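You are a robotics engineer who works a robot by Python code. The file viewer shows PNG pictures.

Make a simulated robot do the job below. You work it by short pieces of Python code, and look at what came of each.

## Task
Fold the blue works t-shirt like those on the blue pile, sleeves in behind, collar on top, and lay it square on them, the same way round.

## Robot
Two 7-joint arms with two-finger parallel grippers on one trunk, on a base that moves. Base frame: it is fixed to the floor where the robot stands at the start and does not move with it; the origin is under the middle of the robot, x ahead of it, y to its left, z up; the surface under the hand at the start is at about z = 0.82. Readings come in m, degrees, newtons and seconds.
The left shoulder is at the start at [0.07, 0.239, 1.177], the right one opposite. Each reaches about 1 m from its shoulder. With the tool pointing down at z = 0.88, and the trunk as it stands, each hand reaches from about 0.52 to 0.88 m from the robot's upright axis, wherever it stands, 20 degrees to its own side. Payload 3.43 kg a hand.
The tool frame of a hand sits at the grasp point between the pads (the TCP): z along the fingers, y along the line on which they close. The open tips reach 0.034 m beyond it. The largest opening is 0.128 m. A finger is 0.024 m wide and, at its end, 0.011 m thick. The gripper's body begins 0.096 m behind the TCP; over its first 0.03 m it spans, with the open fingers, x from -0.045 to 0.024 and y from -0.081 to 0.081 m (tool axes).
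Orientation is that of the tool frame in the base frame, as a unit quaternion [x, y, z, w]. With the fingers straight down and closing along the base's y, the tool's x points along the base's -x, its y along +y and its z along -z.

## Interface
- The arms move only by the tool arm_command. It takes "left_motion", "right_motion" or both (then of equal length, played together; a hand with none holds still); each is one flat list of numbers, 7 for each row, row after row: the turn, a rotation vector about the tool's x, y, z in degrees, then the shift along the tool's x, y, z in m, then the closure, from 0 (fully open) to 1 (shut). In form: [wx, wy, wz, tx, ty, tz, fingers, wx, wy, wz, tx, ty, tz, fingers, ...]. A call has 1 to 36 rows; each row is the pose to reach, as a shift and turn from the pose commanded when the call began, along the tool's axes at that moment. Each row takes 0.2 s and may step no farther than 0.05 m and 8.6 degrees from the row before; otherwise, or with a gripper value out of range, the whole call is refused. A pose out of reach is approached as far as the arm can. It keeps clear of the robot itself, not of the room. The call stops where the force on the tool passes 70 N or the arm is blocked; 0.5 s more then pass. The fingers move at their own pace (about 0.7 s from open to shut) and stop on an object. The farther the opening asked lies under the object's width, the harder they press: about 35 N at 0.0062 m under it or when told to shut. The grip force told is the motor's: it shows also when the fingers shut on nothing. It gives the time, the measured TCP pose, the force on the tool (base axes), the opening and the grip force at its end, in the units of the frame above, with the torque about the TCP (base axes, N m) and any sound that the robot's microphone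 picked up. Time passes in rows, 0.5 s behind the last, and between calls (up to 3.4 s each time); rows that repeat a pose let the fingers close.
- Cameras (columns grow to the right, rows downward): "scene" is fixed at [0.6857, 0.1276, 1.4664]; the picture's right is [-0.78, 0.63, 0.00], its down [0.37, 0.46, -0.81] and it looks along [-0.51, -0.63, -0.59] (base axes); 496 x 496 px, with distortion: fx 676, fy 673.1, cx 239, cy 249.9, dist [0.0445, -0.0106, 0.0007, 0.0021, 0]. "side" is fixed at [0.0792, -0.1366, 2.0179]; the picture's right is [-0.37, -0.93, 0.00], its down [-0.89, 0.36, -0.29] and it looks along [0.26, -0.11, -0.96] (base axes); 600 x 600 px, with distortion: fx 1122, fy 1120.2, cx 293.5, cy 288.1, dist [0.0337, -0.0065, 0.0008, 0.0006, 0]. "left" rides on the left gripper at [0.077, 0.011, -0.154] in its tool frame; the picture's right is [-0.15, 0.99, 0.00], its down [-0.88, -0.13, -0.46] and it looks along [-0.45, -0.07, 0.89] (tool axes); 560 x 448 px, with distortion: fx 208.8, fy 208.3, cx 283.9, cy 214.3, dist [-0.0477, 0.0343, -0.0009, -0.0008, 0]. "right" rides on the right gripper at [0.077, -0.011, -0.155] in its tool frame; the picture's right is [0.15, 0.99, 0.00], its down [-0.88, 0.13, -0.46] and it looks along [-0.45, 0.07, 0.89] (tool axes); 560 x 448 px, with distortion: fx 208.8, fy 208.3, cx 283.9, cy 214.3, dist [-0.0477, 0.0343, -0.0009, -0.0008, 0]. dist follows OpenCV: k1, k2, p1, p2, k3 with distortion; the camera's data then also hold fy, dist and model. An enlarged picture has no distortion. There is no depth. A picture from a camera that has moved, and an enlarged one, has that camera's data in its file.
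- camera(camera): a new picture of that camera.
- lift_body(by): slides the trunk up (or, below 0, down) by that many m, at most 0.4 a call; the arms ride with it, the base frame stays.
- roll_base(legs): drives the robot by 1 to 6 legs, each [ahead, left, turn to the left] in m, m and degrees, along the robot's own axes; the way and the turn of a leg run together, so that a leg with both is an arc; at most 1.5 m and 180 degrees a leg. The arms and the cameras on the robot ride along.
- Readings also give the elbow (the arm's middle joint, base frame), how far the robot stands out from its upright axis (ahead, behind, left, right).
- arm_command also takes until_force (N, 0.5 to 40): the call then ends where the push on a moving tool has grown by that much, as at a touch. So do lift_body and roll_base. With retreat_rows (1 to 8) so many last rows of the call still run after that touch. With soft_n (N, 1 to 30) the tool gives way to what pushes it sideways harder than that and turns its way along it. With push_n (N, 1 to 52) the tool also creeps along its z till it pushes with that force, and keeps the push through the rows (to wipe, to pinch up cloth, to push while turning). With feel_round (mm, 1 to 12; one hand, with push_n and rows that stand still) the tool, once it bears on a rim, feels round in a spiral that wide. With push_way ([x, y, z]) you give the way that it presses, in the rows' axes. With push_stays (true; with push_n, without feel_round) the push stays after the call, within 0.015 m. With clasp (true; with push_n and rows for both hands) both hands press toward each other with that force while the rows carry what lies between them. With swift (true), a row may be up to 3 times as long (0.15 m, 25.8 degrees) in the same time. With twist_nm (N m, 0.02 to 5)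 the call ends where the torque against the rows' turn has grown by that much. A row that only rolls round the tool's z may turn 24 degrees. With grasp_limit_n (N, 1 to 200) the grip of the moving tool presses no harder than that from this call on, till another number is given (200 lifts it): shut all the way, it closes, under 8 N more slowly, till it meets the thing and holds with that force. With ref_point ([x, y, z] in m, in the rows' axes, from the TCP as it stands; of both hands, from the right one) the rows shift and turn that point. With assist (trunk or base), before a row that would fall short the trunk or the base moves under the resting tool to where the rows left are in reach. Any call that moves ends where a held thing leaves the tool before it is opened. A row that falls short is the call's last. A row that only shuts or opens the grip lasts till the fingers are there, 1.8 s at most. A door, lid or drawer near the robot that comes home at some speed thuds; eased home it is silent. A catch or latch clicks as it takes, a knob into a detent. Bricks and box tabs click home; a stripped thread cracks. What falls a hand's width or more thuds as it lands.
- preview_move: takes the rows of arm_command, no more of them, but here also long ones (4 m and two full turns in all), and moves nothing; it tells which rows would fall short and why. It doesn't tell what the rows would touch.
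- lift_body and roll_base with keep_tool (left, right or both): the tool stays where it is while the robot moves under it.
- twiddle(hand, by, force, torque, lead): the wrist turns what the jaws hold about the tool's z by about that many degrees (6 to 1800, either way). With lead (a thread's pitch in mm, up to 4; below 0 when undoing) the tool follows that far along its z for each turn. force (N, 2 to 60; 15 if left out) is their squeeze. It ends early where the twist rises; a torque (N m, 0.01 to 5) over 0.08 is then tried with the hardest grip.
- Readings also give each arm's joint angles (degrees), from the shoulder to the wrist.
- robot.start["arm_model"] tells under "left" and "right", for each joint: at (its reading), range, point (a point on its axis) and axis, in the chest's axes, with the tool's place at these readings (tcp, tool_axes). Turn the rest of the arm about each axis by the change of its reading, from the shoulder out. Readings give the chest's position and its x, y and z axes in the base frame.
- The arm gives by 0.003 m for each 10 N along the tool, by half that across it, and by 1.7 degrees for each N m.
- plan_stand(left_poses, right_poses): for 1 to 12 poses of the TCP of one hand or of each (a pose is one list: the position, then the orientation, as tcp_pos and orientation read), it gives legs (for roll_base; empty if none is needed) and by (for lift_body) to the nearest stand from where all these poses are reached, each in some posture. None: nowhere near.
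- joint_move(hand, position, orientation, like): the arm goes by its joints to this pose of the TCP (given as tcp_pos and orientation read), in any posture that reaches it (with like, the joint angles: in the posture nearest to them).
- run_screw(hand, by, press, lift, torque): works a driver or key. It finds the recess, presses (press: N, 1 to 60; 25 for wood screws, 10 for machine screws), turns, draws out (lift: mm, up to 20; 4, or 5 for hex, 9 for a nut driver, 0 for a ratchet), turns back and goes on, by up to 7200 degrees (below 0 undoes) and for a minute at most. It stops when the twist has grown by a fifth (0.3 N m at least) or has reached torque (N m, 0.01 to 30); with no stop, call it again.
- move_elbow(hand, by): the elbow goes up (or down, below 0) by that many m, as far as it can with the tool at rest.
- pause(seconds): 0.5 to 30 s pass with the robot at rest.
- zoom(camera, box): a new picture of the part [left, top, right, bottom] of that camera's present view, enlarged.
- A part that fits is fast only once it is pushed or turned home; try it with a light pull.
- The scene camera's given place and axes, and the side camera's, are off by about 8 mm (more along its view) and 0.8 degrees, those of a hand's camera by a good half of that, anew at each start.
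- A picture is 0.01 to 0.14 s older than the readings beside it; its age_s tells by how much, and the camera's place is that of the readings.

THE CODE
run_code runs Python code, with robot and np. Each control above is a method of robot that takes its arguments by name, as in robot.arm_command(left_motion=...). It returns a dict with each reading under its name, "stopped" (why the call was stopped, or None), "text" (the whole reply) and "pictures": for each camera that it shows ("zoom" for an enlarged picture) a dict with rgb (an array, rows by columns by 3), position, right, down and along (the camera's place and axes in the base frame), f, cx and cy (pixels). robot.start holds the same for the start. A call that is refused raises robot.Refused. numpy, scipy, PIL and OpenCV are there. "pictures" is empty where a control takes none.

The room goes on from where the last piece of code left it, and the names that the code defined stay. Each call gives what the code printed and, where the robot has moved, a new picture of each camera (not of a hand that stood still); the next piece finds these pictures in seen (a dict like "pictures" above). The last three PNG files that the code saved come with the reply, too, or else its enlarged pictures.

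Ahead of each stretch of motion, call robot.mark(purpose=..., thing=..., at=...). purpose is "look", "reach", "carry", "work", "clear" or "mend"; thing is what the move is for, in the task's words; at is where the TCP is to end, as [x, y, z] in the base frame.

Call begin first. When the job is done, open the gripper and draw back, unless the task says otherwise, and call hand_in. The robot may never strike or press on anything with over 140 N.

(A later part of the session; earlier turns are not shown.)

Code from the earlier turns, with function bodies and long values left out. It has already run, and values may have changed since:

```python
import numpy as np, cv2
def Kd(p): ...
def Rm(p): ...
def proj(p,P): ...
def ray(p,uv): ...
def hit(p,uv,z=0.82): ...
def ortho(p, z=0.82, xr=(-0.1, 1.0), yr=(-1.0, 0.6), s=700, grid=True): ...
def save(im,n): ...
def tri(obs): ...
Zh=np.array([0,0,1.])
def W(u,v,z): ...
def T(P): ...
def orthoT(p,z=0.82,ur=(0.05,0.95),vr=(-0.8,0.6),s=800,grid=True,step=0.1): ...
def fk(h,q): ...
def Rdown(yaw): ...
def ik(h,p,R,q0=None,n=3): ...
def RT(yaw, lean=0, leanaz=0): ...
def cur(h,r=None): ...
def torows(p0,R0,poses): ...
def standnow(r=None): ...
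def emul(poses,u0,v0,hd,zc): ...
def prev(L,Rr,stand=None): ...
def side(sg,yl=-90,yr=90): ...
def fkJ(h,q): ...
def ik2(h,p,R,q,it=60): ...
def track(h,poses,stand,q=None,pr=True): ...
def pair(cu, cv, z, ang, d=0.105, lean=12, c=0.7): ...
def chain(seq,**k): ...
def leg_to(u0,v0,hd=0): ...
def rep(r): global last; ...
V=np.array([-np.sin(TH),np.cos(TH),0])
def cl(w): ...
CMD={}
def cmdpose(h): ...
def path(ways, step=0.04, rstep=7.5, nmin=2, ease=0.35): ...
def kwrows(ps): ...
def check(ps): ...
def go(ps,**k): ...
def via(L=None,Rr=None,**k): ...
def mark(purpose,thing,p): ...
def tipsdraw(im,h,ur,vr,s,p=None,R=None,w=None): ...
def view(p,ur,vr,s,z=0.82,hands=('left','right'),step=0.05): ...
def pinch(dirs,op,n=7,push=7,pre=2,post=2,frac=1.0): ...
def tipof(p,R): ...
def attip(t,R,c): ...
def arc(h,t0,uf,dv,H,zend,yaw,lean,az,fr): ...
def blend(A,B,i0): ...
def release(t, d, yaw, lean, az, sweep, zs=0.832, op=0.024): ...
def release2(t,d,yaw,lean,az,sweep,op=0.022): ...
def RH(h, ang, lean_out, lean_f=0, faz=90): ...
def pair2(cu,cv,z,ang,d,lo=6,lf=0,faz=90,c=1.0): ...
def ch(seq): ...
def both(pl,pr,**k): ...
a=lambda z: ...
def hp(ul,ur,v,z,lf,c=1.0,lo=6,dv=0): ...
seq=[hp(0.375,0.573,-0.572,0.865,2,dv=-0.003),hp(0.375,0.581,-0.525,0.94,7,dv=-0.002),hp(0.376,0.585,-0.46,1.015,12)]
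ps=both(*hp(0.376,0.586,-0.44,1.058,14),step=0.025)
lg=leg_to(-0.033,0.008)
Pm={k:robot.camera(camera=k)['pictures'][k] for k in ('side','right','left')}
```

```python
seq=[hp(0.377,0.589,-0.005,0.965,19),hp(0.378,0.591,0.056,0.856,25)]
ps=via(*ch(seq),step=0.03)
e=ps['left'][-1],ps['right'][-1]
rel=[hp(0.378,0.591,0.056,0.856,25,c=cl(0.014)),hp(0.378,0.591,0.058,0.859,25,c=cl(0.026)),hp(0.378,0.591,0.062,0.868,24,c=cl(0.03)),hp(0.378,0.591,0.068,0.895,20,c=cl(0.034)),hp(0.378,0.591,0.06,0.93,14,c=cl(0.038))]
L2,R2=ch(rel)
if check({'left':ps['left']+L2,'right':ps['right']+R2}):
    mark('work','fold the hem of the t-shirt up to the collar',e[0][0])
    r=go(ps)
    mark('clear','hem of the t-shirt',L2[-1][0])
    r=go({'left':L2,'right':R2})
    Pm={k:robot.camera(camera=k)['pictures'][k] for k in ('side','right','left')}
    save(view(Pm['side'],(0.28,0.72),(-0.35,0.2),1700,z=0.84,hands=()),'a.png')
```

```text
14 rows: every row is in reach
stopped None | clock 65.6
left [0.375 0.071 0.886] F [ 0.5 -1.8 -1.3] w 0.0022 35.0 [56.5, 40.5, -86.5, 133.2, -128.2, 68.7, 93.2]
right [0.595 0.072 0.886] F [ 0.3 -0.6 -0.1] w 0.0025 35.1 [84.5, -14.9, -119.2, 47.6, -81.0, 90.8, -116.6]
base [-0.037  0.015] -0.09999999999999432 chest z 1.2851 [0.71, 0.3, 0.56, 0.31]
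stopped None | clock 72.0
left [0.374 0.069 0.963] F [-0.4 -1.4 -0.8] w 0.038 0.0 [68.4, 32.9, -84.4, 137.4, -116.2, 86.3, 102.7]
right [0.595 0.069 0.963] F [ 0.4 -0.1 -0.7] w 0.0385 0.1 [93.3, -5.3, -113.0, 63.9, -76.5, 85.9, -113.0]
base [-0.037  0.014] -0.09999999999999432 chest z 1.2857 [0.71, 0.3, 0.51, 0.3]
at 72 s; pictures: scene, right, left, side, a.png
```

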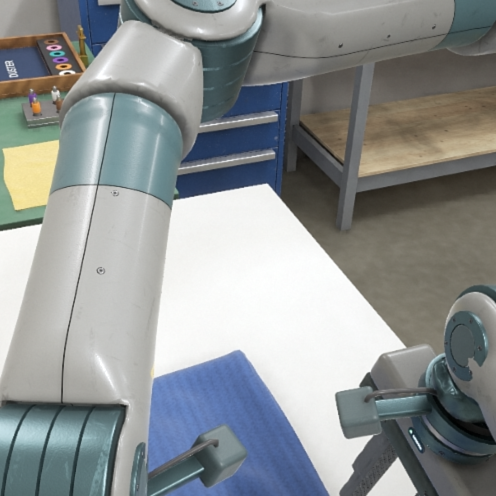

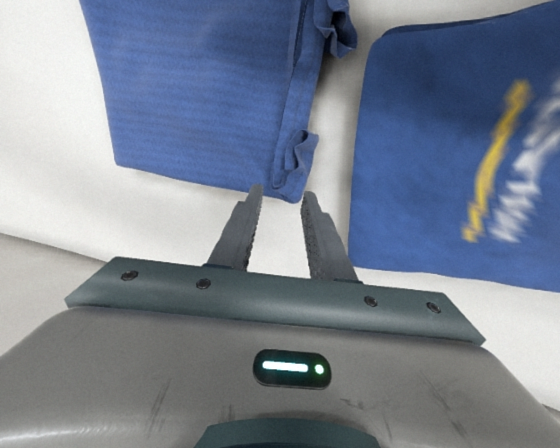

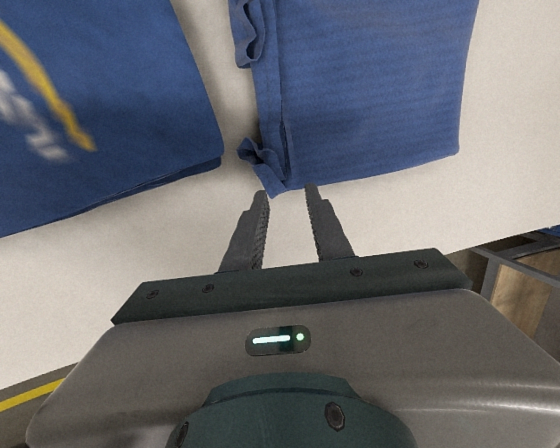

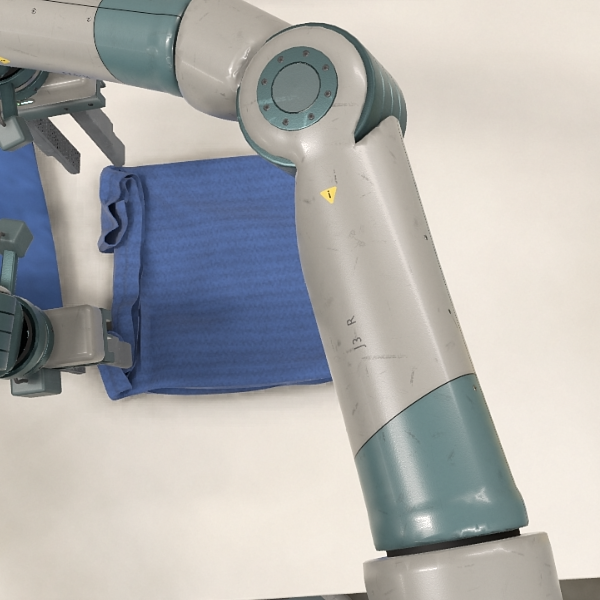

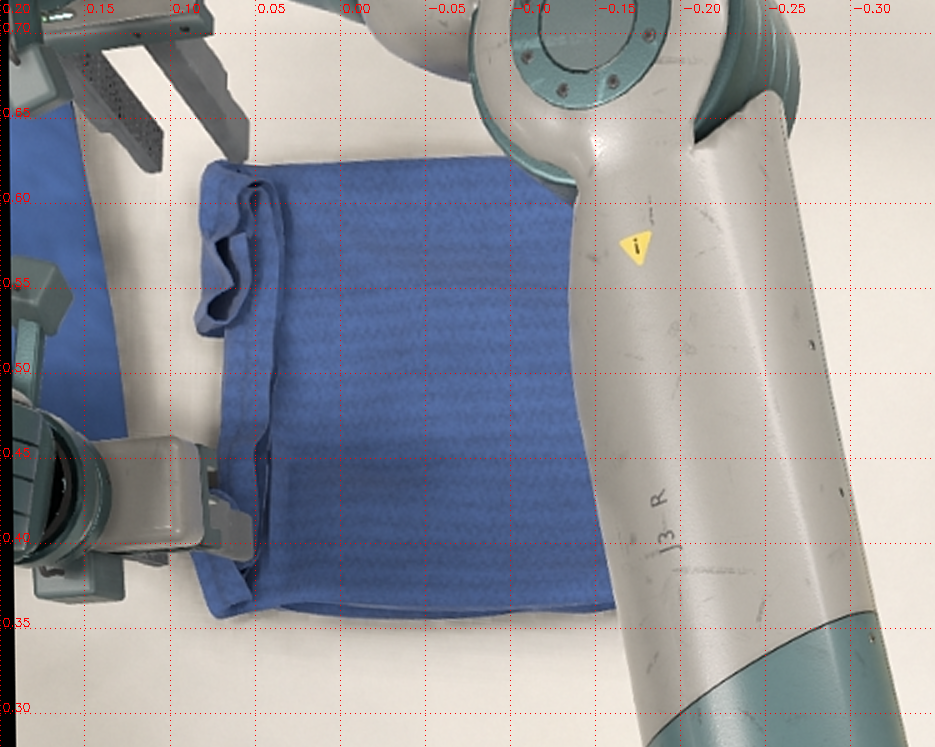

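```python
P5=dict(seen)
print('fold corners',T(tri([(P5['left'],(459,153)),(P5['scene'],(240,351))])[0]),T(hit(P5['left'],(459,153),0.835)[0]),T(hit(P5['right'],(117,165),0.835)[0]))
OPF=0.042;c=cl(OPF)
seq=[hp(0.38,0.59,-0.09,0.925,6,c=c),hp(0.384,0.588,-0.215,0.885,0,c=c)]
ps=via(*ch(seq),step=0.045)
low=ch([hp(0.384,0.588,-0.225,0.828,0,c=c)])
if check({'left':ps['left']+low[0],'right':ps['right']+low[1]}):
    mark('reach','fold of the t-shirt',ps['left'][-1][0])
    r=go(ps)
    Pm={k:robot.camera(camera=k)['pictures'][k] for k in ('side','right','left','scene')};P6=Pm
    save(view(Pm['right'],(0.3,0.7),(-0.35,0.1),1800,z=0.836),'b.png')
    save(view(Pm['left'],(0.3,0.7),(-0.35,0.1),1800,z=0.836),'c.png')
```

```text
fold corners [ 0.364 -0.298  0.808] [ 0.365 -0.27   0.835] [ 0.625 -0.255  0.835]
9 rows: every row is in reach
stopped None | clock 74.3
left [ 0.381 -0.215  0.919] F [-0.5 -0.4  0.2] w 0.041 0.0 [70.0, -14.0, -91.9, 92.6, -115.4, 95.1, 105.8]
right [ 0.592 -0.214  0.92 ] F [-0.4 -0.  -0.1] w 0.0415 0.0 [92.2, 34.7, -114.1, 89.5, -83.0, 71.1, -127.9]
base [-0.037  0.015] -0.09999999999999432 chest z 1.2852 [0.71, 0.3, 0.31, 0.55]
at 74 s; pictures: scene, right, left, side, b.png, c.png
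```

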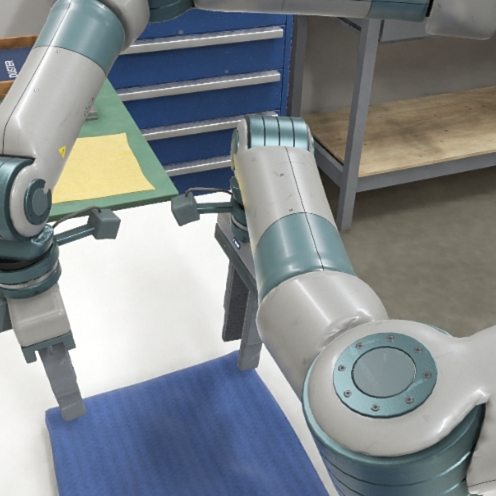

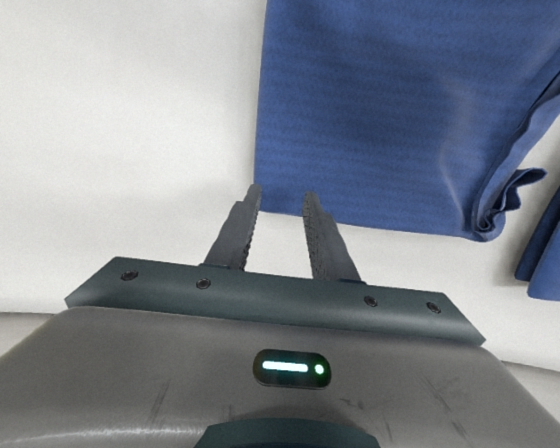

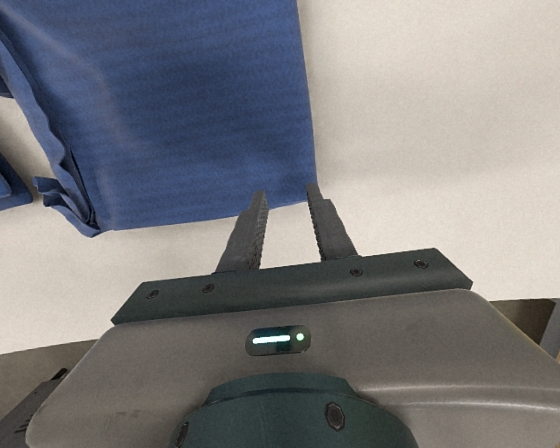

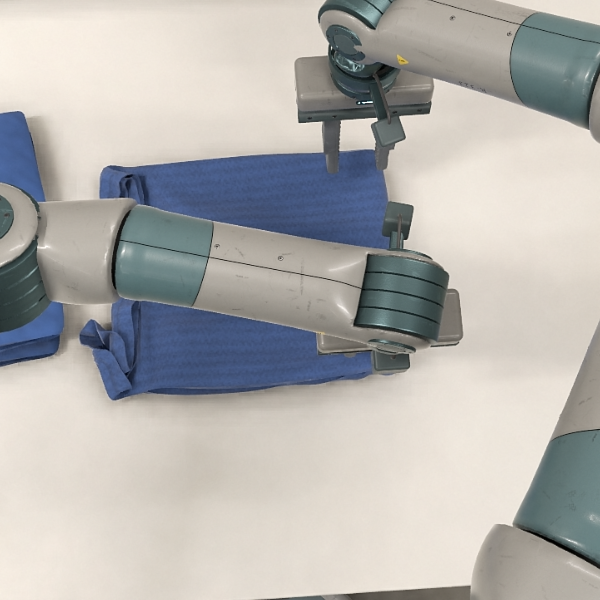

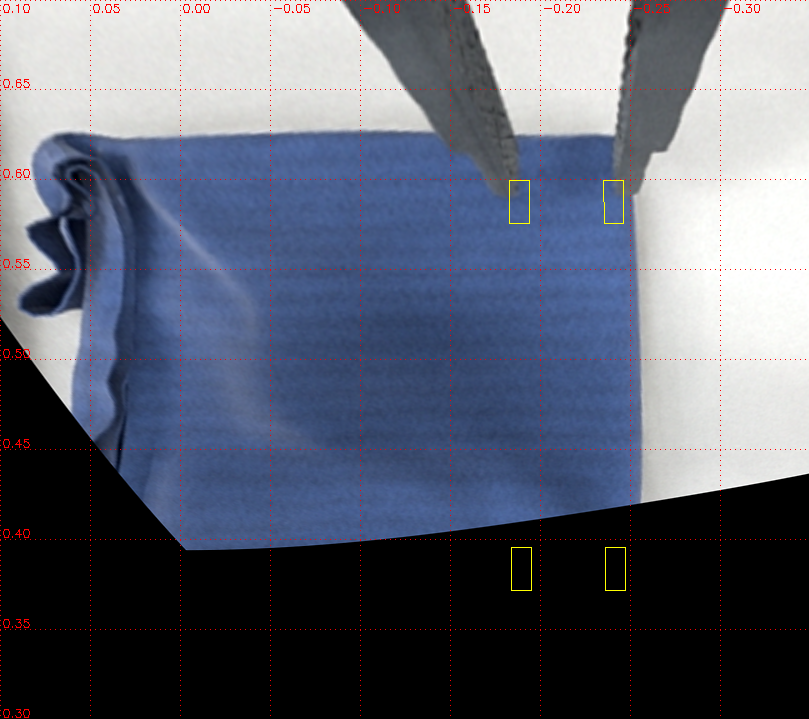

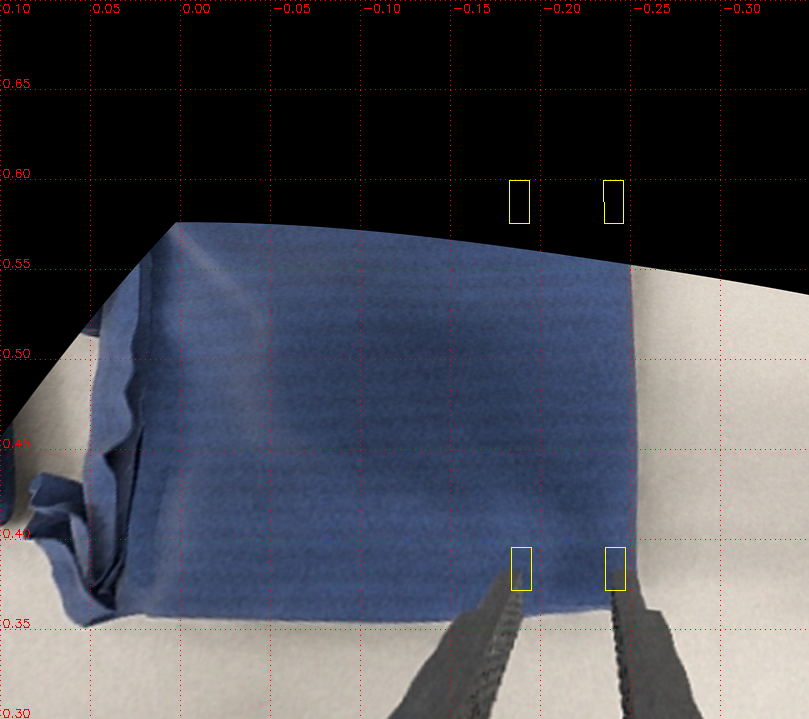

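```python
OPF=0.045;c=cl(OPF)
r=go(both(*hp(0.387,0.596,-0.208,0.852,0,c=c,dv=0.001),step=0.015))
r=go(both(*hp(0.387,0.596,-0.208,0.820,0,c=c,dv=0.001),step=0.0045,ease=0),until_force=3.5)
print(T(tipof(*cur('left'))),T(tipof(*cur('right'))))
mark('work','pinch the fold of the t-shirt',cur('left')[0]+V*0.02)
r=pinch({'left':V,'right':V},OPF,n=7,post=3,push=7)
save(robot.zoom(camera='left',box=[200,100,380,244])['pictures']['zoom']['rgb'],'a.png')
save(robot.zoom(camera='right',box=[200,100,380,244])['pictures']['zoom']['rgb'],'b.png')
```

```text
stopped None | clock 76.2
left [ 0.383 -0.208  0.886] F [-0.3 -0.3  0.8] w 0.044 0.1 [67.7, -12.7, -94.4, 91.7, -117.7, 92.6, 104.8]
right [ 0.6   -0.205  0.886] F [ 0.1 -0.3  0. ] w 0.0445 0.0 [88.8, 32.3, -114.1, 85.5, -84.1, 69.2, -128.8]
base [-0.037  0.015] -0.09999999999999432 chest z 1.2852 [0.72, 0.3, 0.31, 0.53]
stopped stopped in row 7 (right hand): the force on the tool changed by as much as was asked; the commanded pose now lies on the row's line, as far along as the tool got | clock 78.2
left [ 0.384 -0.208  0.867] F [-0.1 -0.6  2. ] w 0.044 0.1 [66.3, -12.6, -95.8, 90.3, -119.1, 91.0, 104.1]
right [ 0.6   -0.206  0.867] F [-0.3 -0.1  2.5] w 0.0445 0.1 [87.4, 31.6, -115.1, 83.9, -84.5, 67.4, -129.5]
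base [-0.037  0.015] -0.09999999999999432 chest z 1.2859 [0.72, 0.3, 0.31, 0.53]
[ 0.387 -0.208  0.833] [ 0.596 -0.206  0.833]
stopped None | clock 80.8
left [ 0.383 -0.189  0.865] F [ 0.5 -2.2  7.3] w 0.0083 16.5 [66.2, -10.0, -96.1, 93.7, -119.7, 91.0, 104.9]
right [ 0.599 -0.186  0.863] F [-0.4 -2.2  7. ] w 0.0043 34.5 [86.7, 29.5, -114.7, 83.4, -84.9, 67.2, -127.6]
base [-0.037  0.015] -0.09999999999999432 chest z 1.2861 [0.72, 0.3, 0.31, 0.51]
at 81 s; pictures: scene, right, left, side, a.png, b.png
```

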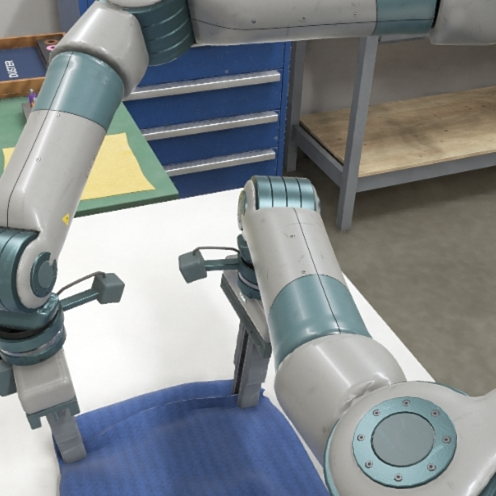

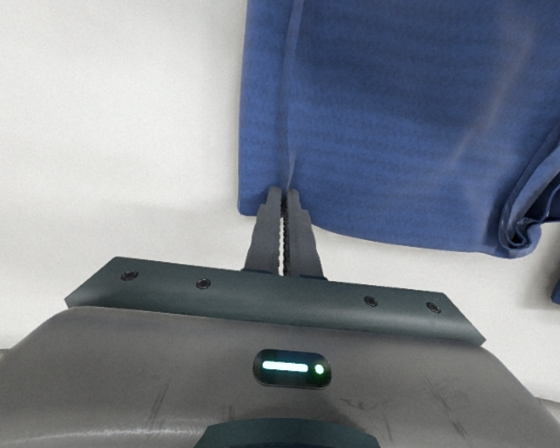

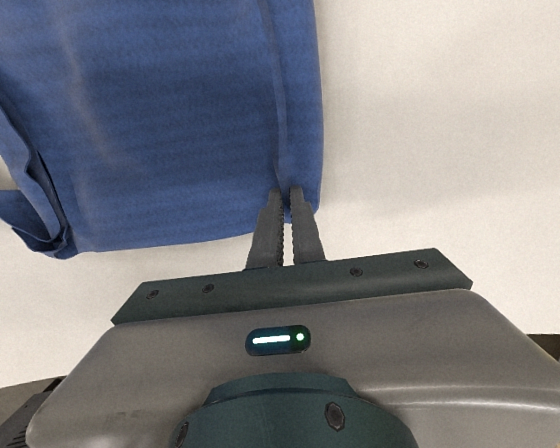

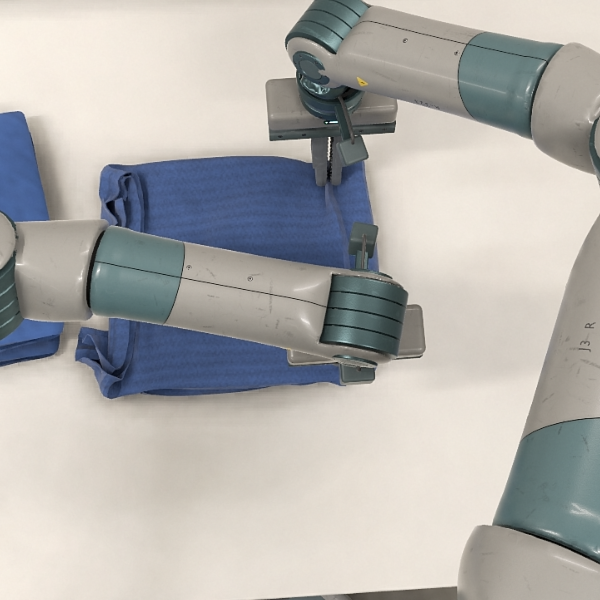

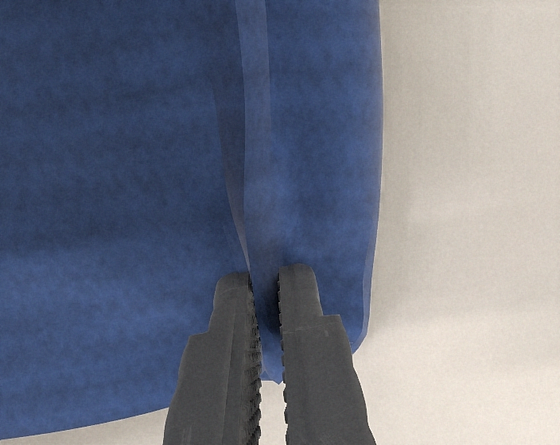

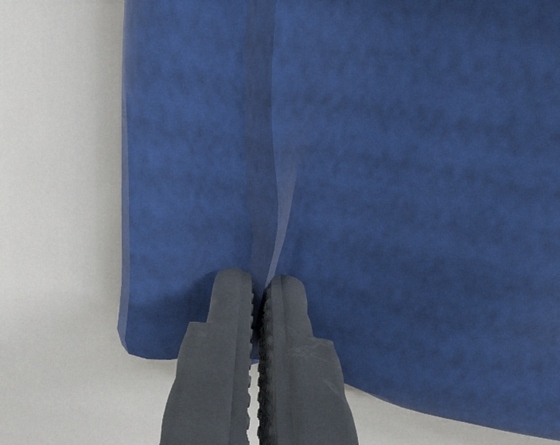

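```python
seq=[hp(0.386,0.597,-0.178,0.87,0,dv=0.002),hp(0.385,0.598,-0.125,1.0,0,dv=0.001),hp(0.383,0.596,-0.07,1.16,0),hp(0.38,0.593,-0.055,1.245,0)]
ps=via(*ch(seq),step=0.028)
if check(ps):
    mark('carry','folded blue works t-shirt',W(0.6,0.14,0.9))
    r=go(ps)
```

```text
18 rows: every row is in reach
stopped None | clock 85.4
left [ 0.379 -0.055  1.277] F [-0.4 -0.3 -1. ] w 0.0075 14.3 [112.8, 6.2, -75.8, 110.2, -68.5, 98.9, 107.5]
right [ 0.596 -0.054  1.276] F [-0.5 -0.1 -0.8] w 0.0043 35.3 [116.7, 16.9, -99.4, 75.4, -60.1, 98.6, -122.0]
base [-0.037  0.015] -0.09999999999999432 chest z 1.2853 [0.72, 0.3, 0.33, 0.41]
at 86 s; pictures: scene, right, left, side
```

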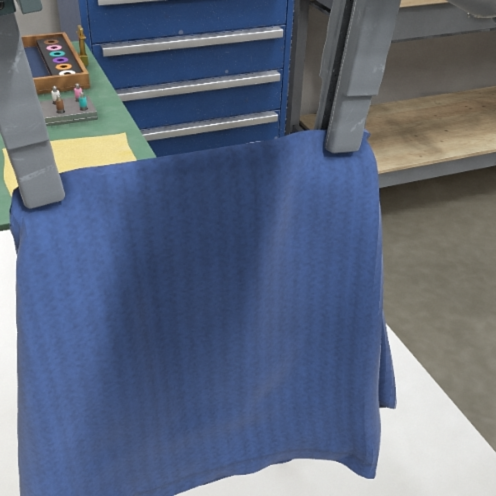

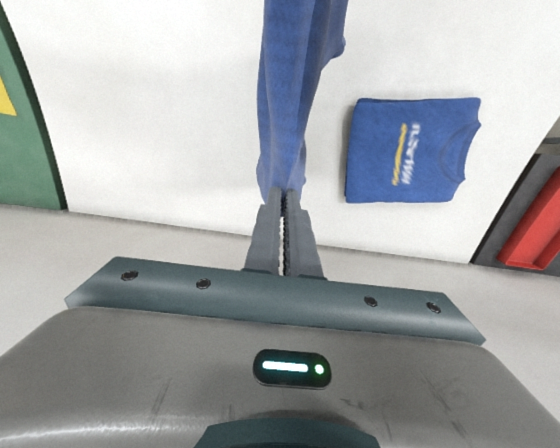

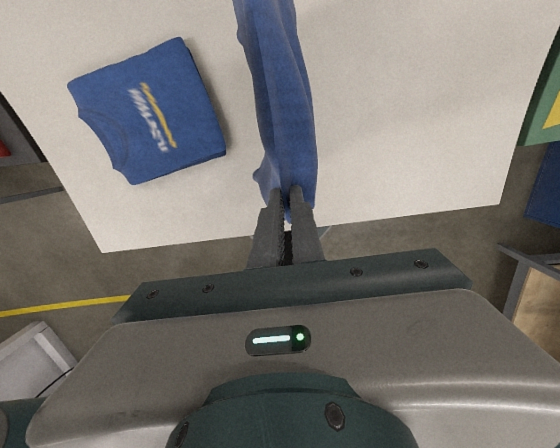

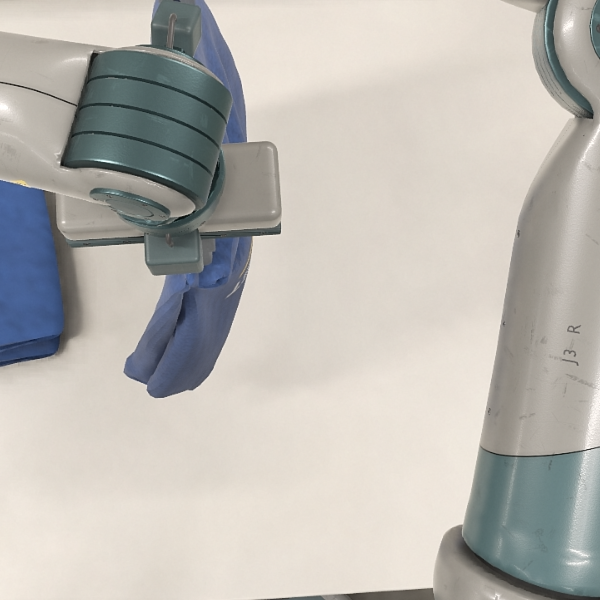

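```python
P7=dict(seen)
ZL=robot.zoom(camera='left',box=[55,25,245,195])['pictures']['zoom'];ZR=robot.zoom(camera='right',box=[330,80,500,220])['pictures']['zoom']
save(view(ZL,(0.3,0.75),(0.05,0.55),1600,z=0.85,hands=()),'a.png');save(view(ZR,(0.3,0.75),(0.05,0.55),1600,z=0.85,hands=()),'b.png')
save(view(P7['side'],(0.3,0.75),(0.05,0.55),1600,z=0.85,hands=()),'c.png')
print('table left corner',T(hit(P7['left'],(102,253))[0]),'right corner',T(hit(P7['left'],(500,204))[0]),'far',T(hit(P7['right'],[(67,211),(470,263)])))
for nm,uv in {'hem near':(375,478),'hem mid':(270,468),'shoulder near':(396,407),'top near':(365,135)}.items():
    p=P7['scene'];v=ray(p,uv)[0]
    print(nm,[T(p['position']+v*((vv-p['position']@V)/(v@V))).round(3) for vv in (-0.03,-0.06,-0.09)])
```

```text
table left corner [0.144 0.644 0.82 ] right corner [ 0.142 -0.686  0.82 ] far [[ 0.857 -0.698  0.82 ]
 [ 0.862  0.671  0.82 ]]
hem near [array([ 0.317, -0.03 ,  0.842]), array([ 0.293, -0.06 ,  0.79 ]), array([ 0.269, -0.09 ,  0.739])]
hem mid [array([ 0.441, -0.03 ,  0.918]), array([ 0.427, -0.06 ,  0.873]), array([ 0.413, -0.09 ,  0.828])]
shoulder near [array([ 0.308, -0.03 ,  0.95 ]), array([ 0.283, -0.06 ,  0.908]), array([ 0.258, -0.09 ,  0.865])]
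top near [array([ 0.38 , -0.03 ,  1.258]), array([ 0.361, -0.06 ,  1.24 ]), array([ 0.342, -0.09 ,  1.223])]
at 87 s; pictures: a.png, b.png, c.png
```

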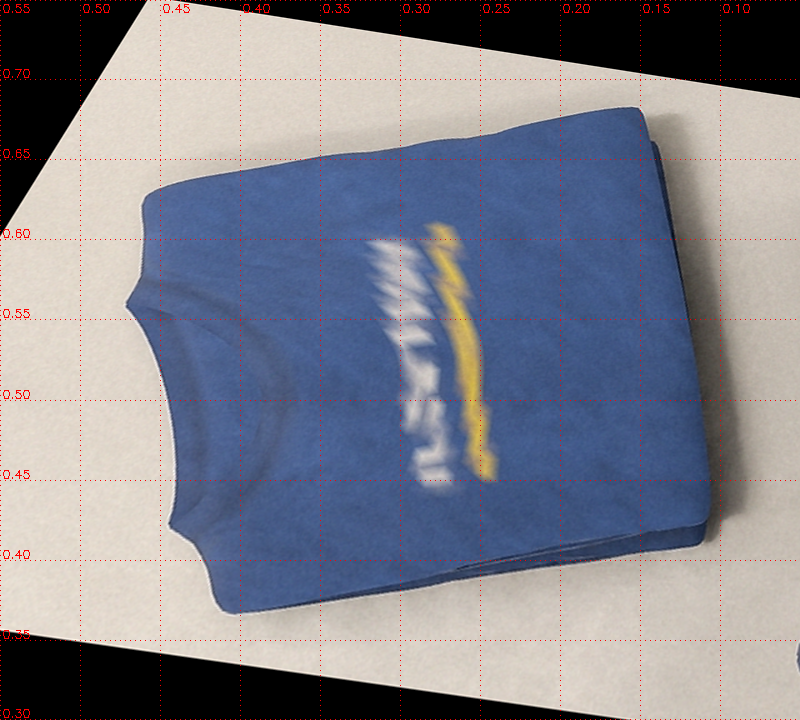

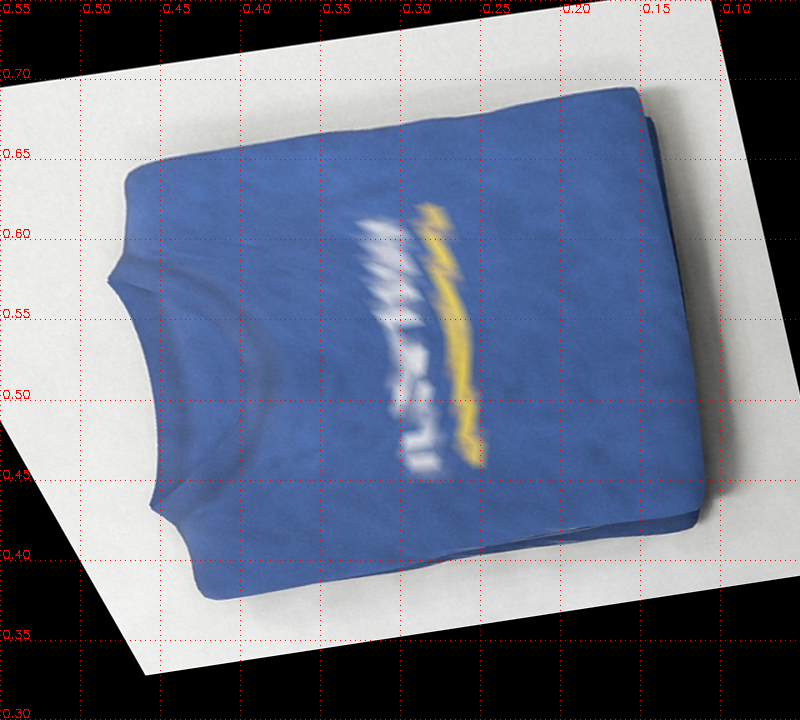

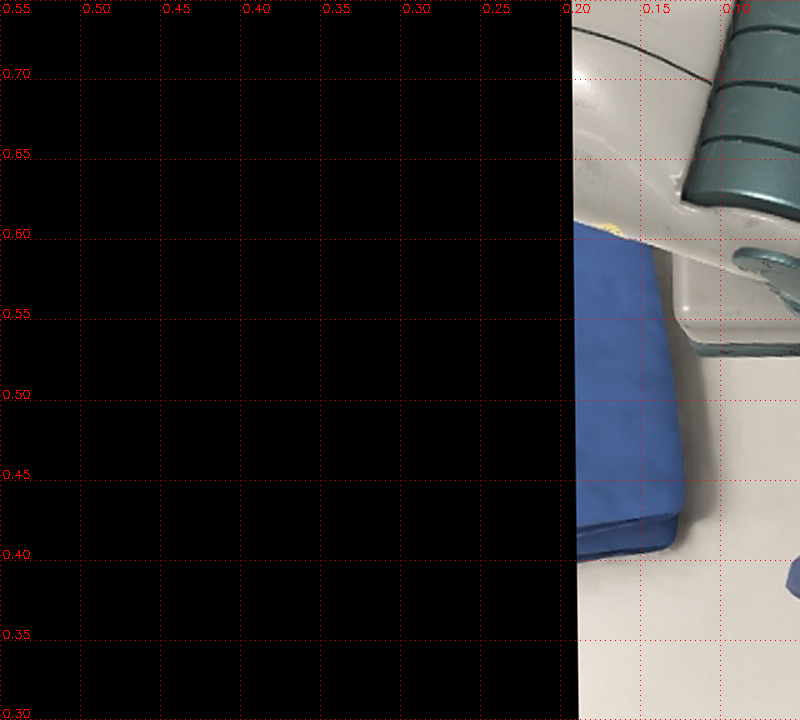

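```python
zs=robot.zoom(camera='side',box=[100,250,270,420])['pictures']['zoom'];save(zs['rgb'],'a.png')
zc=robot.zoom(camera='scene',box=[256,256,496,496])['pictures']['zoom'];save(zc['rgb'],'b.png')
for a_,b_ in [((375,478),(125,372)),((375,478),(153,396)),((396,407),(153,396)),((396,407),(125,372)),((396,407),(190,390))]:
    X,e=tri([(P7['scene'],a_),(P7['side'],b_)]);print(a_,b_,T(X),e)
PA=9.7;AX=np.array([-np.sin(np.radians(PA)),np.cos(np.radians(PA))]);FC=np.array([0.558,0.129])
def lay(s,z,lf=0,c=1.0,d=0.1065,off=0):
    q=FC+AX*s+off*np.array([AX[1],-AX[0]]);return pair2(q[0],q[1],z,PA,d,6,lf,PA-90,c)
for v0 in (0.2,0.24,0.28):
    st=(-0.037,v0,0,1.2853);cv=v0-0.07
    s=[pair2(0.487,cv,1.245,180,0.1065)]+[pair2(0.487+(0.49-0.487)*f,cv+(0.50-cv)*f,1.245,180-(180-PA)*f,0.1065) for f in np.linspace(0,1,9)[1:]]
    s+=[lay(0.36,1.2),lay(0.25,1.1,5),lay(0.12,0.97,12),lay(0.01,0.878,20),lay(-0.02,0.92,20,c=0.7)]
    print(v0,prev(*ch(s),stand=st)['text'][:600])
```

```text
(375, 478) (125, 372) [0.365 0.038 0.951] [array([7.1, 2.8]), array([ 4.4, -4.9])]
(375, 478) (153, 396) [0.347 0.016 0.913] [array([6.5, 2.6]), array([ 4.2, -4.8])]
(396, 407) (153, 396) [0.33  0.007 0.996] [array([7.2, 2.6]), array([ 4.7, -5.4])]
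(396, 407) (125, 372) [0.348 0.028 1.026] [array([7.8, 2.8]), array([ 4.9, -5.5])]
(396, 407) (190, 390) [ 0.328 -0.017  0.977] [array([-7.2, -2.8]), array([-4.9,  5.5])]
0.2 left hand would fall short: row 13, 14 (row 13: joint 2 at its end (1 is at the shoulder); short by 0.014 m and 1.0 degrees; no clear posture reaches the last pose from here; it does with the base 0.1 m ahead and 0.0 to the left; it does with the tool turned by [-4.0, -28.0, -10.0] degrees about the base axes; with assist the robot looks for a place from which the rows are in reach)
0.24 left hand would fall short: row 13, 14 (row 13: joint 2 at its end (1 is at the shoulder); short by 0.042 m and 2.0 degrees; no clear posture reaches the last pose from here; it does with the base 0.2 m ahead and 0.0 to the left; it does with the tool turned by [-24.0, -17.0, -5.0] degrees about the base axes; with assist the robot looks for a place from which the rows are in reach)
0.28 left hand would fall short: row 13, 14 (row 13: joint 2 at its end (1 is at the shoulder); short by 0.071 m and 5.0 degrees; no clear posture reaches the last pose from here; it does with the base 0.2 m ahead and 0.0 to the left; it does with the tool turned by [-24.0, -17.0, -5.0] degrees about the base axes; with assist the robot looks for a place from which the rows are in reach)
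at 87 s; pictures: scene, side, a.png, b.png
```

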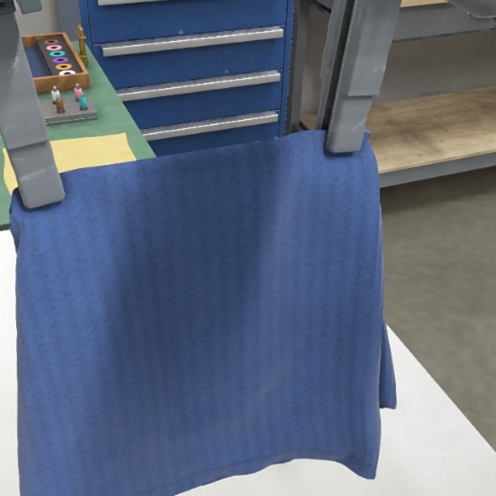

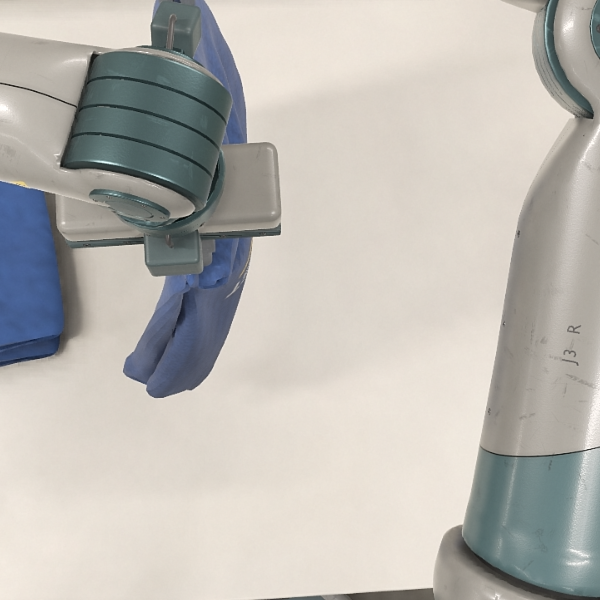

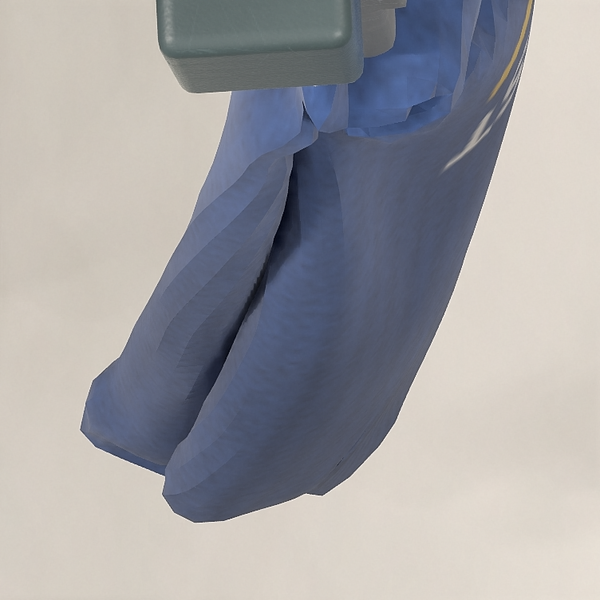

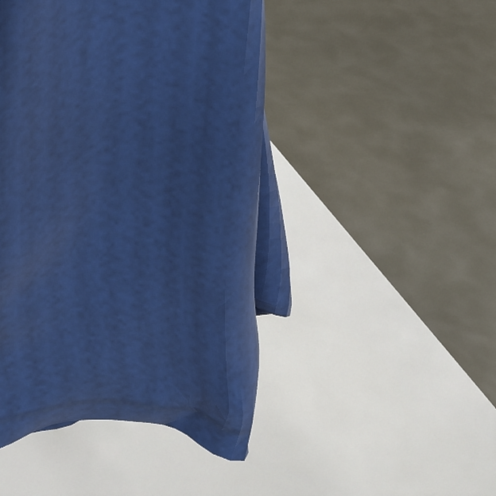

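```python
save(robot.zoom(camera='left',box=[190,60,390,240])['pictures']['zoom']['rgb'],'a.png')
save(robot.zoom(camera='right',box=[190,30,400,240])['pictures']['zoom']['rgb'],'b.png')
save(robot.zoom(camera='side',box=[150,200,270,320])['pictures']['zoom']['rgb'],'c.png')
```

```text
at 87 s; pictures: a.png, b.png, c.png
```

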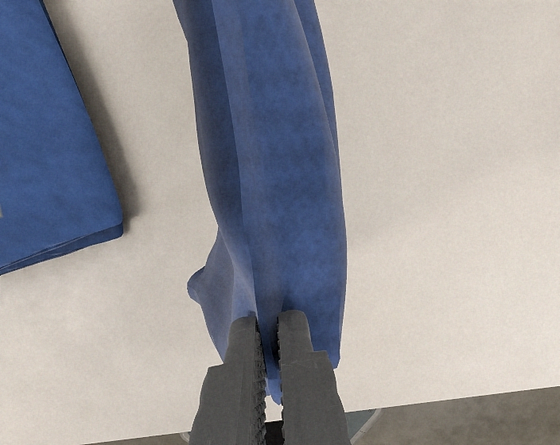

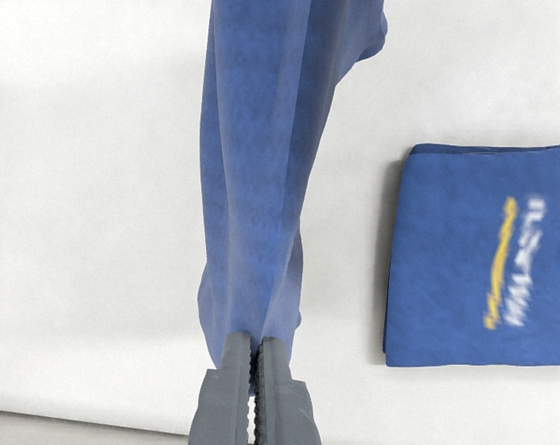

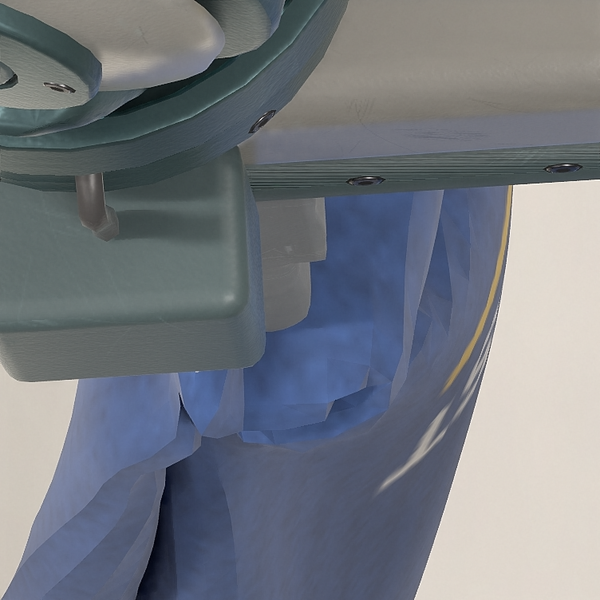

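```python
for u0,v0 in ((0,0.19),(0,0.21),(0,0.23),(0,0.25)):
  for l0,l1 in ((10,15),(20,20)):
    st=(u0,v0,0,1.2853);dv=v0-0.015;du=u0+0.037
    s=[pair2(0.487+du,-0.055+dv,1.245,180,0.1065)]+[pair2(0.487+du-0.09*f,-0.055+dv+0.05*f,1.245,180-135*f,0.1065) for f in np.linspace(0,1,6)[1:]]
    s+=[pair2(0.44,0.42,1.24,25,0.1065,6,l0*0.6,-80),lay(0.45,1.2,l0),lay(0.44,1.16,l0),lay(0.3,1.14,l0),lay(0.14,0.99,l1),lay(0.02,0.878,l1),lay(0.0,0.93,l1,c=0.7)]
    t=prev(*ch(s),stand=st)['text']
    print(u0,v0,l0,l1,[x[:140] for x in t.split('\n')])
print('floor thing',T(hit(P7['left'],[(42,321),(75,365)],0)),T(hit(P7['left'],[(42,321),(75,365)],0.3)))
```

```text
0 0.19 10 15 ["right hand would fall short: row 8, 9 (row 8: the arm would meet the robot's body; short by 0.047 m and 4.0 degrees; another posture of the "]
0 0.19 20 20 ['every row is in reach']
0 0.21 10 15 ["right hand would fall short: row 8 (row 8: the arm would meet the robot's body; short by 0.023 m and 2.0 degrees; another posture of the arm"]
0 0.21 20 20 ['every row is in reach']
0 0.23 10 15 ['every row is in reach']
0 0.23 20 20 ['left hand would fall short: row 12 (row 12: the arm would meet the other arm; short by 0.014 m and 0.0 degrees; another posture of the arm r']
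0 0.25 10 15 ['every row is in reach']
0 0.25 20 20 ['left hand would fall short: row 13 (row 13: joint 2 at its end (1 is at the shoulder); short by 0.047 m and 0.0 degrees; no clear posture re']
floor thing [[-0.873  2.462  0.   ]
 [-1.507  2.479  0.   ]] [[-0.599  1.935  0.3  ]
 [-1.101  1.948  0.3  ]]
at 87 s; pictures: scene, side
```

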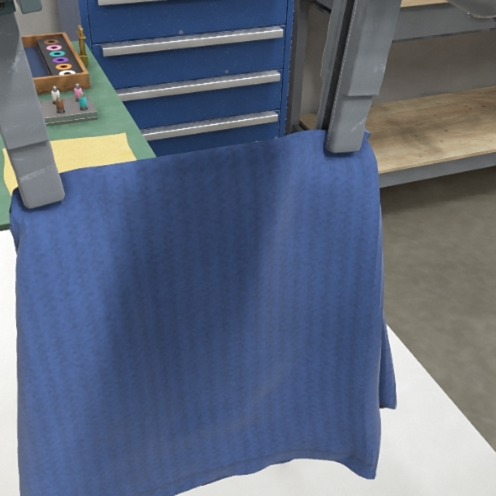

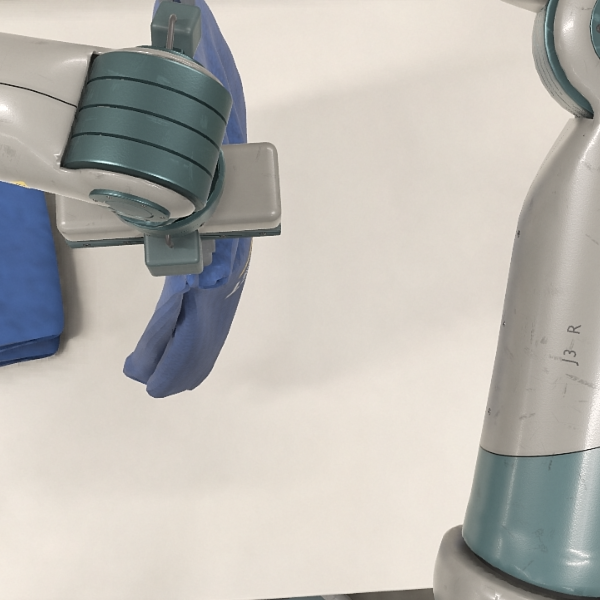

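```python
seq=[pair2(0.487-0.085*f,-0.055+0.03*f,1.245,180-140*f,0.1065) for f in np.linspace(0,1,15)[1:]]
ps=via(*ch(seq),step=0.03,rstep=7)
if check(ps):
    mark('carry','folded blue works t-shirt',W(0.66,0.16,0.91))
    r=go(ps)
```

```text
23 rows: every row is in reach
stopped None | clock 92.0
left [0.487 0.046 1.276] F [-0.4  0.5 -1.6] w 0.0067 10.9 [107.8, 20.9, -78.7, 98.0, -65.2, 101.4, -57.6]
right [ 0.317 -0.095  1.275] F [ 0.1 -0.3 -0.8] w 0.004 34.6 [152.7, 31.4, -115.9, 135.1, -46.2, 62.8, 42.8]
base [-0.037  0.015] -0.09999999999999432 chest z 1.286 [0.6, 0.3, 0.43, 0.52]
at 92 s; pictures: scene, right, left, side
```

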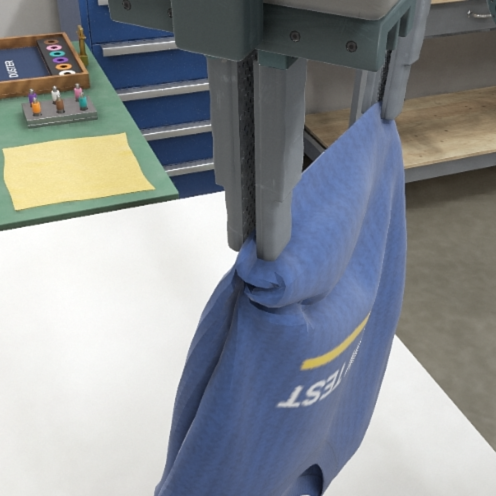

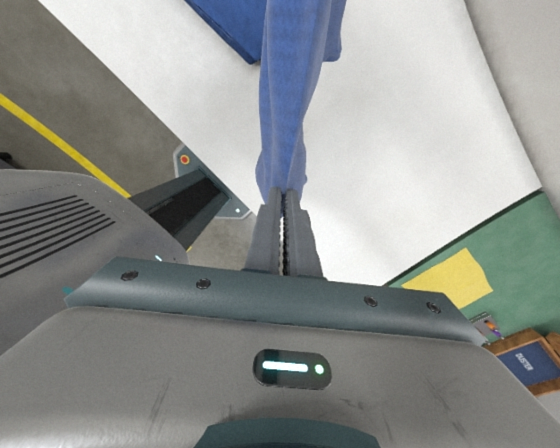

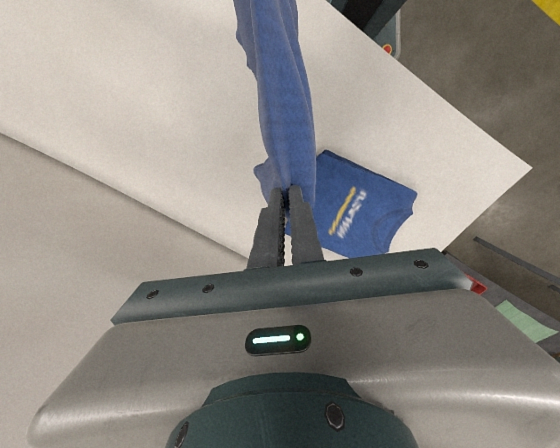

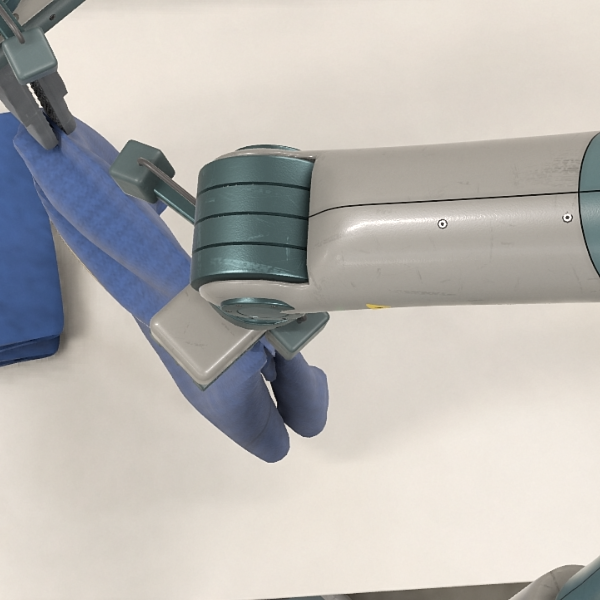

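```python
P8=dict(seen)
save(robot.zoom(camera='scene',box=[200,200,350,350])['pictures']['zoom']['rgb'],'a.png')
save(robot.zoom(camera='scene',box=[150,236,410,496])['pictures']['zoom']['rgb'],'b.png')
save(robot.zoom(camera='side',box=[180,300,360,480])['pictures']['zoom']['rgb'],'c.png')
```

```text
at 94 s; pictures: a.png, b.png, c.png
```

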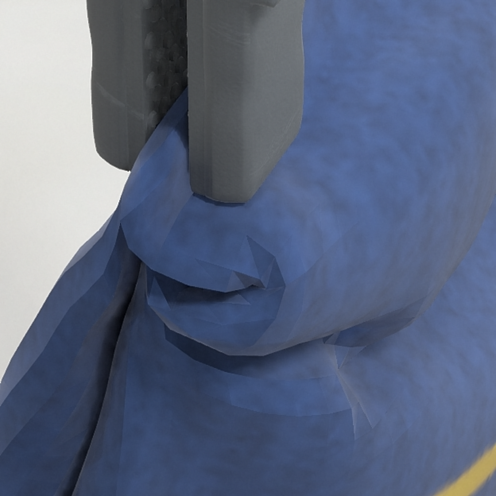

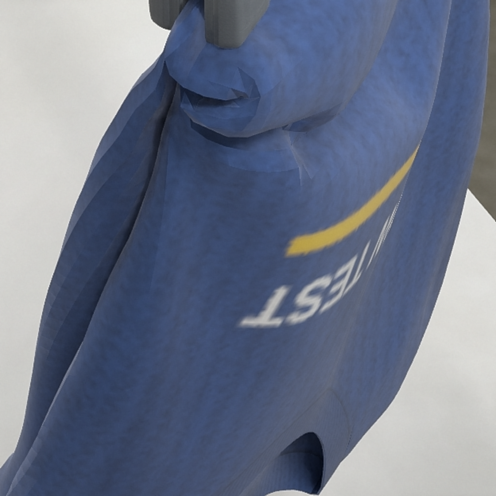

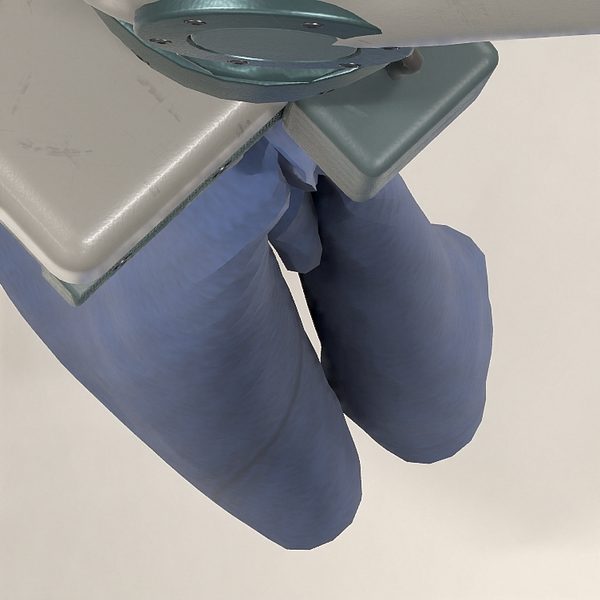

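```python
tl3=tipof(*cur('left'));tr3=tipof(*cur('right'));e=(tl3-tr3);e/=np.linalg.norm(e);nrm=np.cross(Zh,e)
print(T(tl3),T(tr3),T(nrm))
p=P8['scene']
def onplane(uv,off):
    v=ray(p,uv)[0];t=((tl3+nrm*off-p['position'])@nrm)/(v@nrm);X=p['position']+v*t
    return np.array([(X-(tl3+tr3)/2)@e,X[2]-tl3[2]])
for off in (0,0.015,0.03):
    print(off,{k:onplane(uv,off) for k,uv in {'tipL':(262,261),'tipR':(391,120),'yelL':(303,365),'yelR':(368,316),'tail':(285,288),'turn':(244,283),'neck':(312,464)}.items()})
print(T(tri([(P8['scene'],(262,261)),(P8['side'],(52,148))])[0]))
```

```text
[0.485 0.044 1.243] [ 0.32  -0.092  1.241] [-0.637  0.771  0.   ]
0 {'tipL': array([ 0.111, -0.011]), 'tipR': array([-0.112, -0.013]), 'yelL': array([ 0.035, -0.163]), 'yelR': array([-0.133, -0.24 ]), 'tail': array([ 0.077, -0.055]), 'turn': array([ 0.132, -0.013]), 'neck': array([-0.009, -0.338])}
0.015 {'tipL': array([0.14 , 0.014]), 'tipR': array([-0.059,  0.012]), 'yelL': array([ 0.072, -0.123]), 'yelR': array([-0.078, -0.191]), 'tail': array([ 0.11 , -0.026]), 'turn': array([0.16 , 0.012]), 'neck': array([ 0.033, -0.279])}
0.03 {'tipL': array([0.17 , 0.038]), 'tipR': array([-0.006,  0.037]), 'yelL': array([ 0.11 , -0.082]), 'yelR': array([-0.022, -0.143]), 'tail': array([0.143, 0.003]), 'turn': array([0.187, 0.037]), 'neck': array([ 0.075, -0.22 ])}
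[0.482 0.052 1.23 ]
at 94 s; pictures: none, as the robot has not moved
```

```python
A2=85;D2=np.array([np.cos(np.radians(A2+90)),np.sin(np.radians(A2+90))]);C2=np.array([0.70,-0.14])
def rest(s,z,**k):
    q=C2+D2*s;return pair2(q[0],q[1],z,A2,0.1065,**k)
seq=[pair2(0.55,-0.09,1.235,66,0.1065),rest(0.0,1.195),rest(0.03,1.12),rest(0.19,0.97),rest(0.335,0.846),rest(0.345,0.838)]
ps=via(*ch(seq),step=0.027,rstep=6)
if check(ps):
    mark('mend','left grip on the fold of the t-shirt',ps['left'][-1][0])
    r=go(ps)
```

```text
Traceback (most recent call last):
  File "code45", line 7, in <module>
    if check(ps):
       ~~~~~^^^^
  File "code12", line 32, in check
    t=robot.preview_move(**kwrows(ps))['text'];print(len(list(ps.values())[0]),'rows:',t);return t.startswith('every row')
      ~~~~~~~~~~~~~~~~~~^^^^^^^^^^^^^^
Refused: motion must be a list of 7 to 252 entries
at 94 s; pictures: none, as the robot has not moved
```

```python
ps=via(*ch(seq),step=0.031,rstep=7)
if check(ps):
    mark('mend','left grip on the fold of the t-shirt',ps['left'][-1][0])
    r=go(ps)
```

```text
Traceback (most recent call last):
  File "code46", line 3, in <module>
    if check(ps):
       ~~~~~^^^^
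  File "code12", line 32, in check
    t=robot.preview_move(**kwrows(ps))['text'];print(len(list(ps.values())[0]),'rows:',t);return t.startswith('every row')
      ~~~~~~~~~~~~~~~~~~^^^^^^^^^^^^^^
Refused: motion must be a list of 7 to 252 entries
at 94 s; pictures: none, as the robot has not moved
```

```python
ps=via(*ch(seq),step=0.033,rstep=7,ease=0.2);print(len(ps['left']))
if len(ps['left'])<=36 and check(ps):
    mark('mend','left grip on the fold of the t-shirt',ps['left'][-1][0])
    r=go(ps)
```

```text
34
34 rows: every row is in reach
stopped None | clock 101.1
left [0.367 0.001 0.872] F [ 1.8 -0.5  3.4] w 0.0067 10.9 [77.9, 16.5, -108.1, 121.2, -113.4, 72.5, 14.0]
right [ 0.346 -0.218  0.869] F [ 1.  -0.2  1.7] w 0.004 34.7 [86.5, 52.3, -124.1, 136.2, -120.9, 61.0, 6.2]
base [-0.037  0.015] -0.09999999999999432 chest z 1.2866 [0.56, 0.3, 0.4, 0.64]
at 101 s; pictures: scene, right, left, side
```

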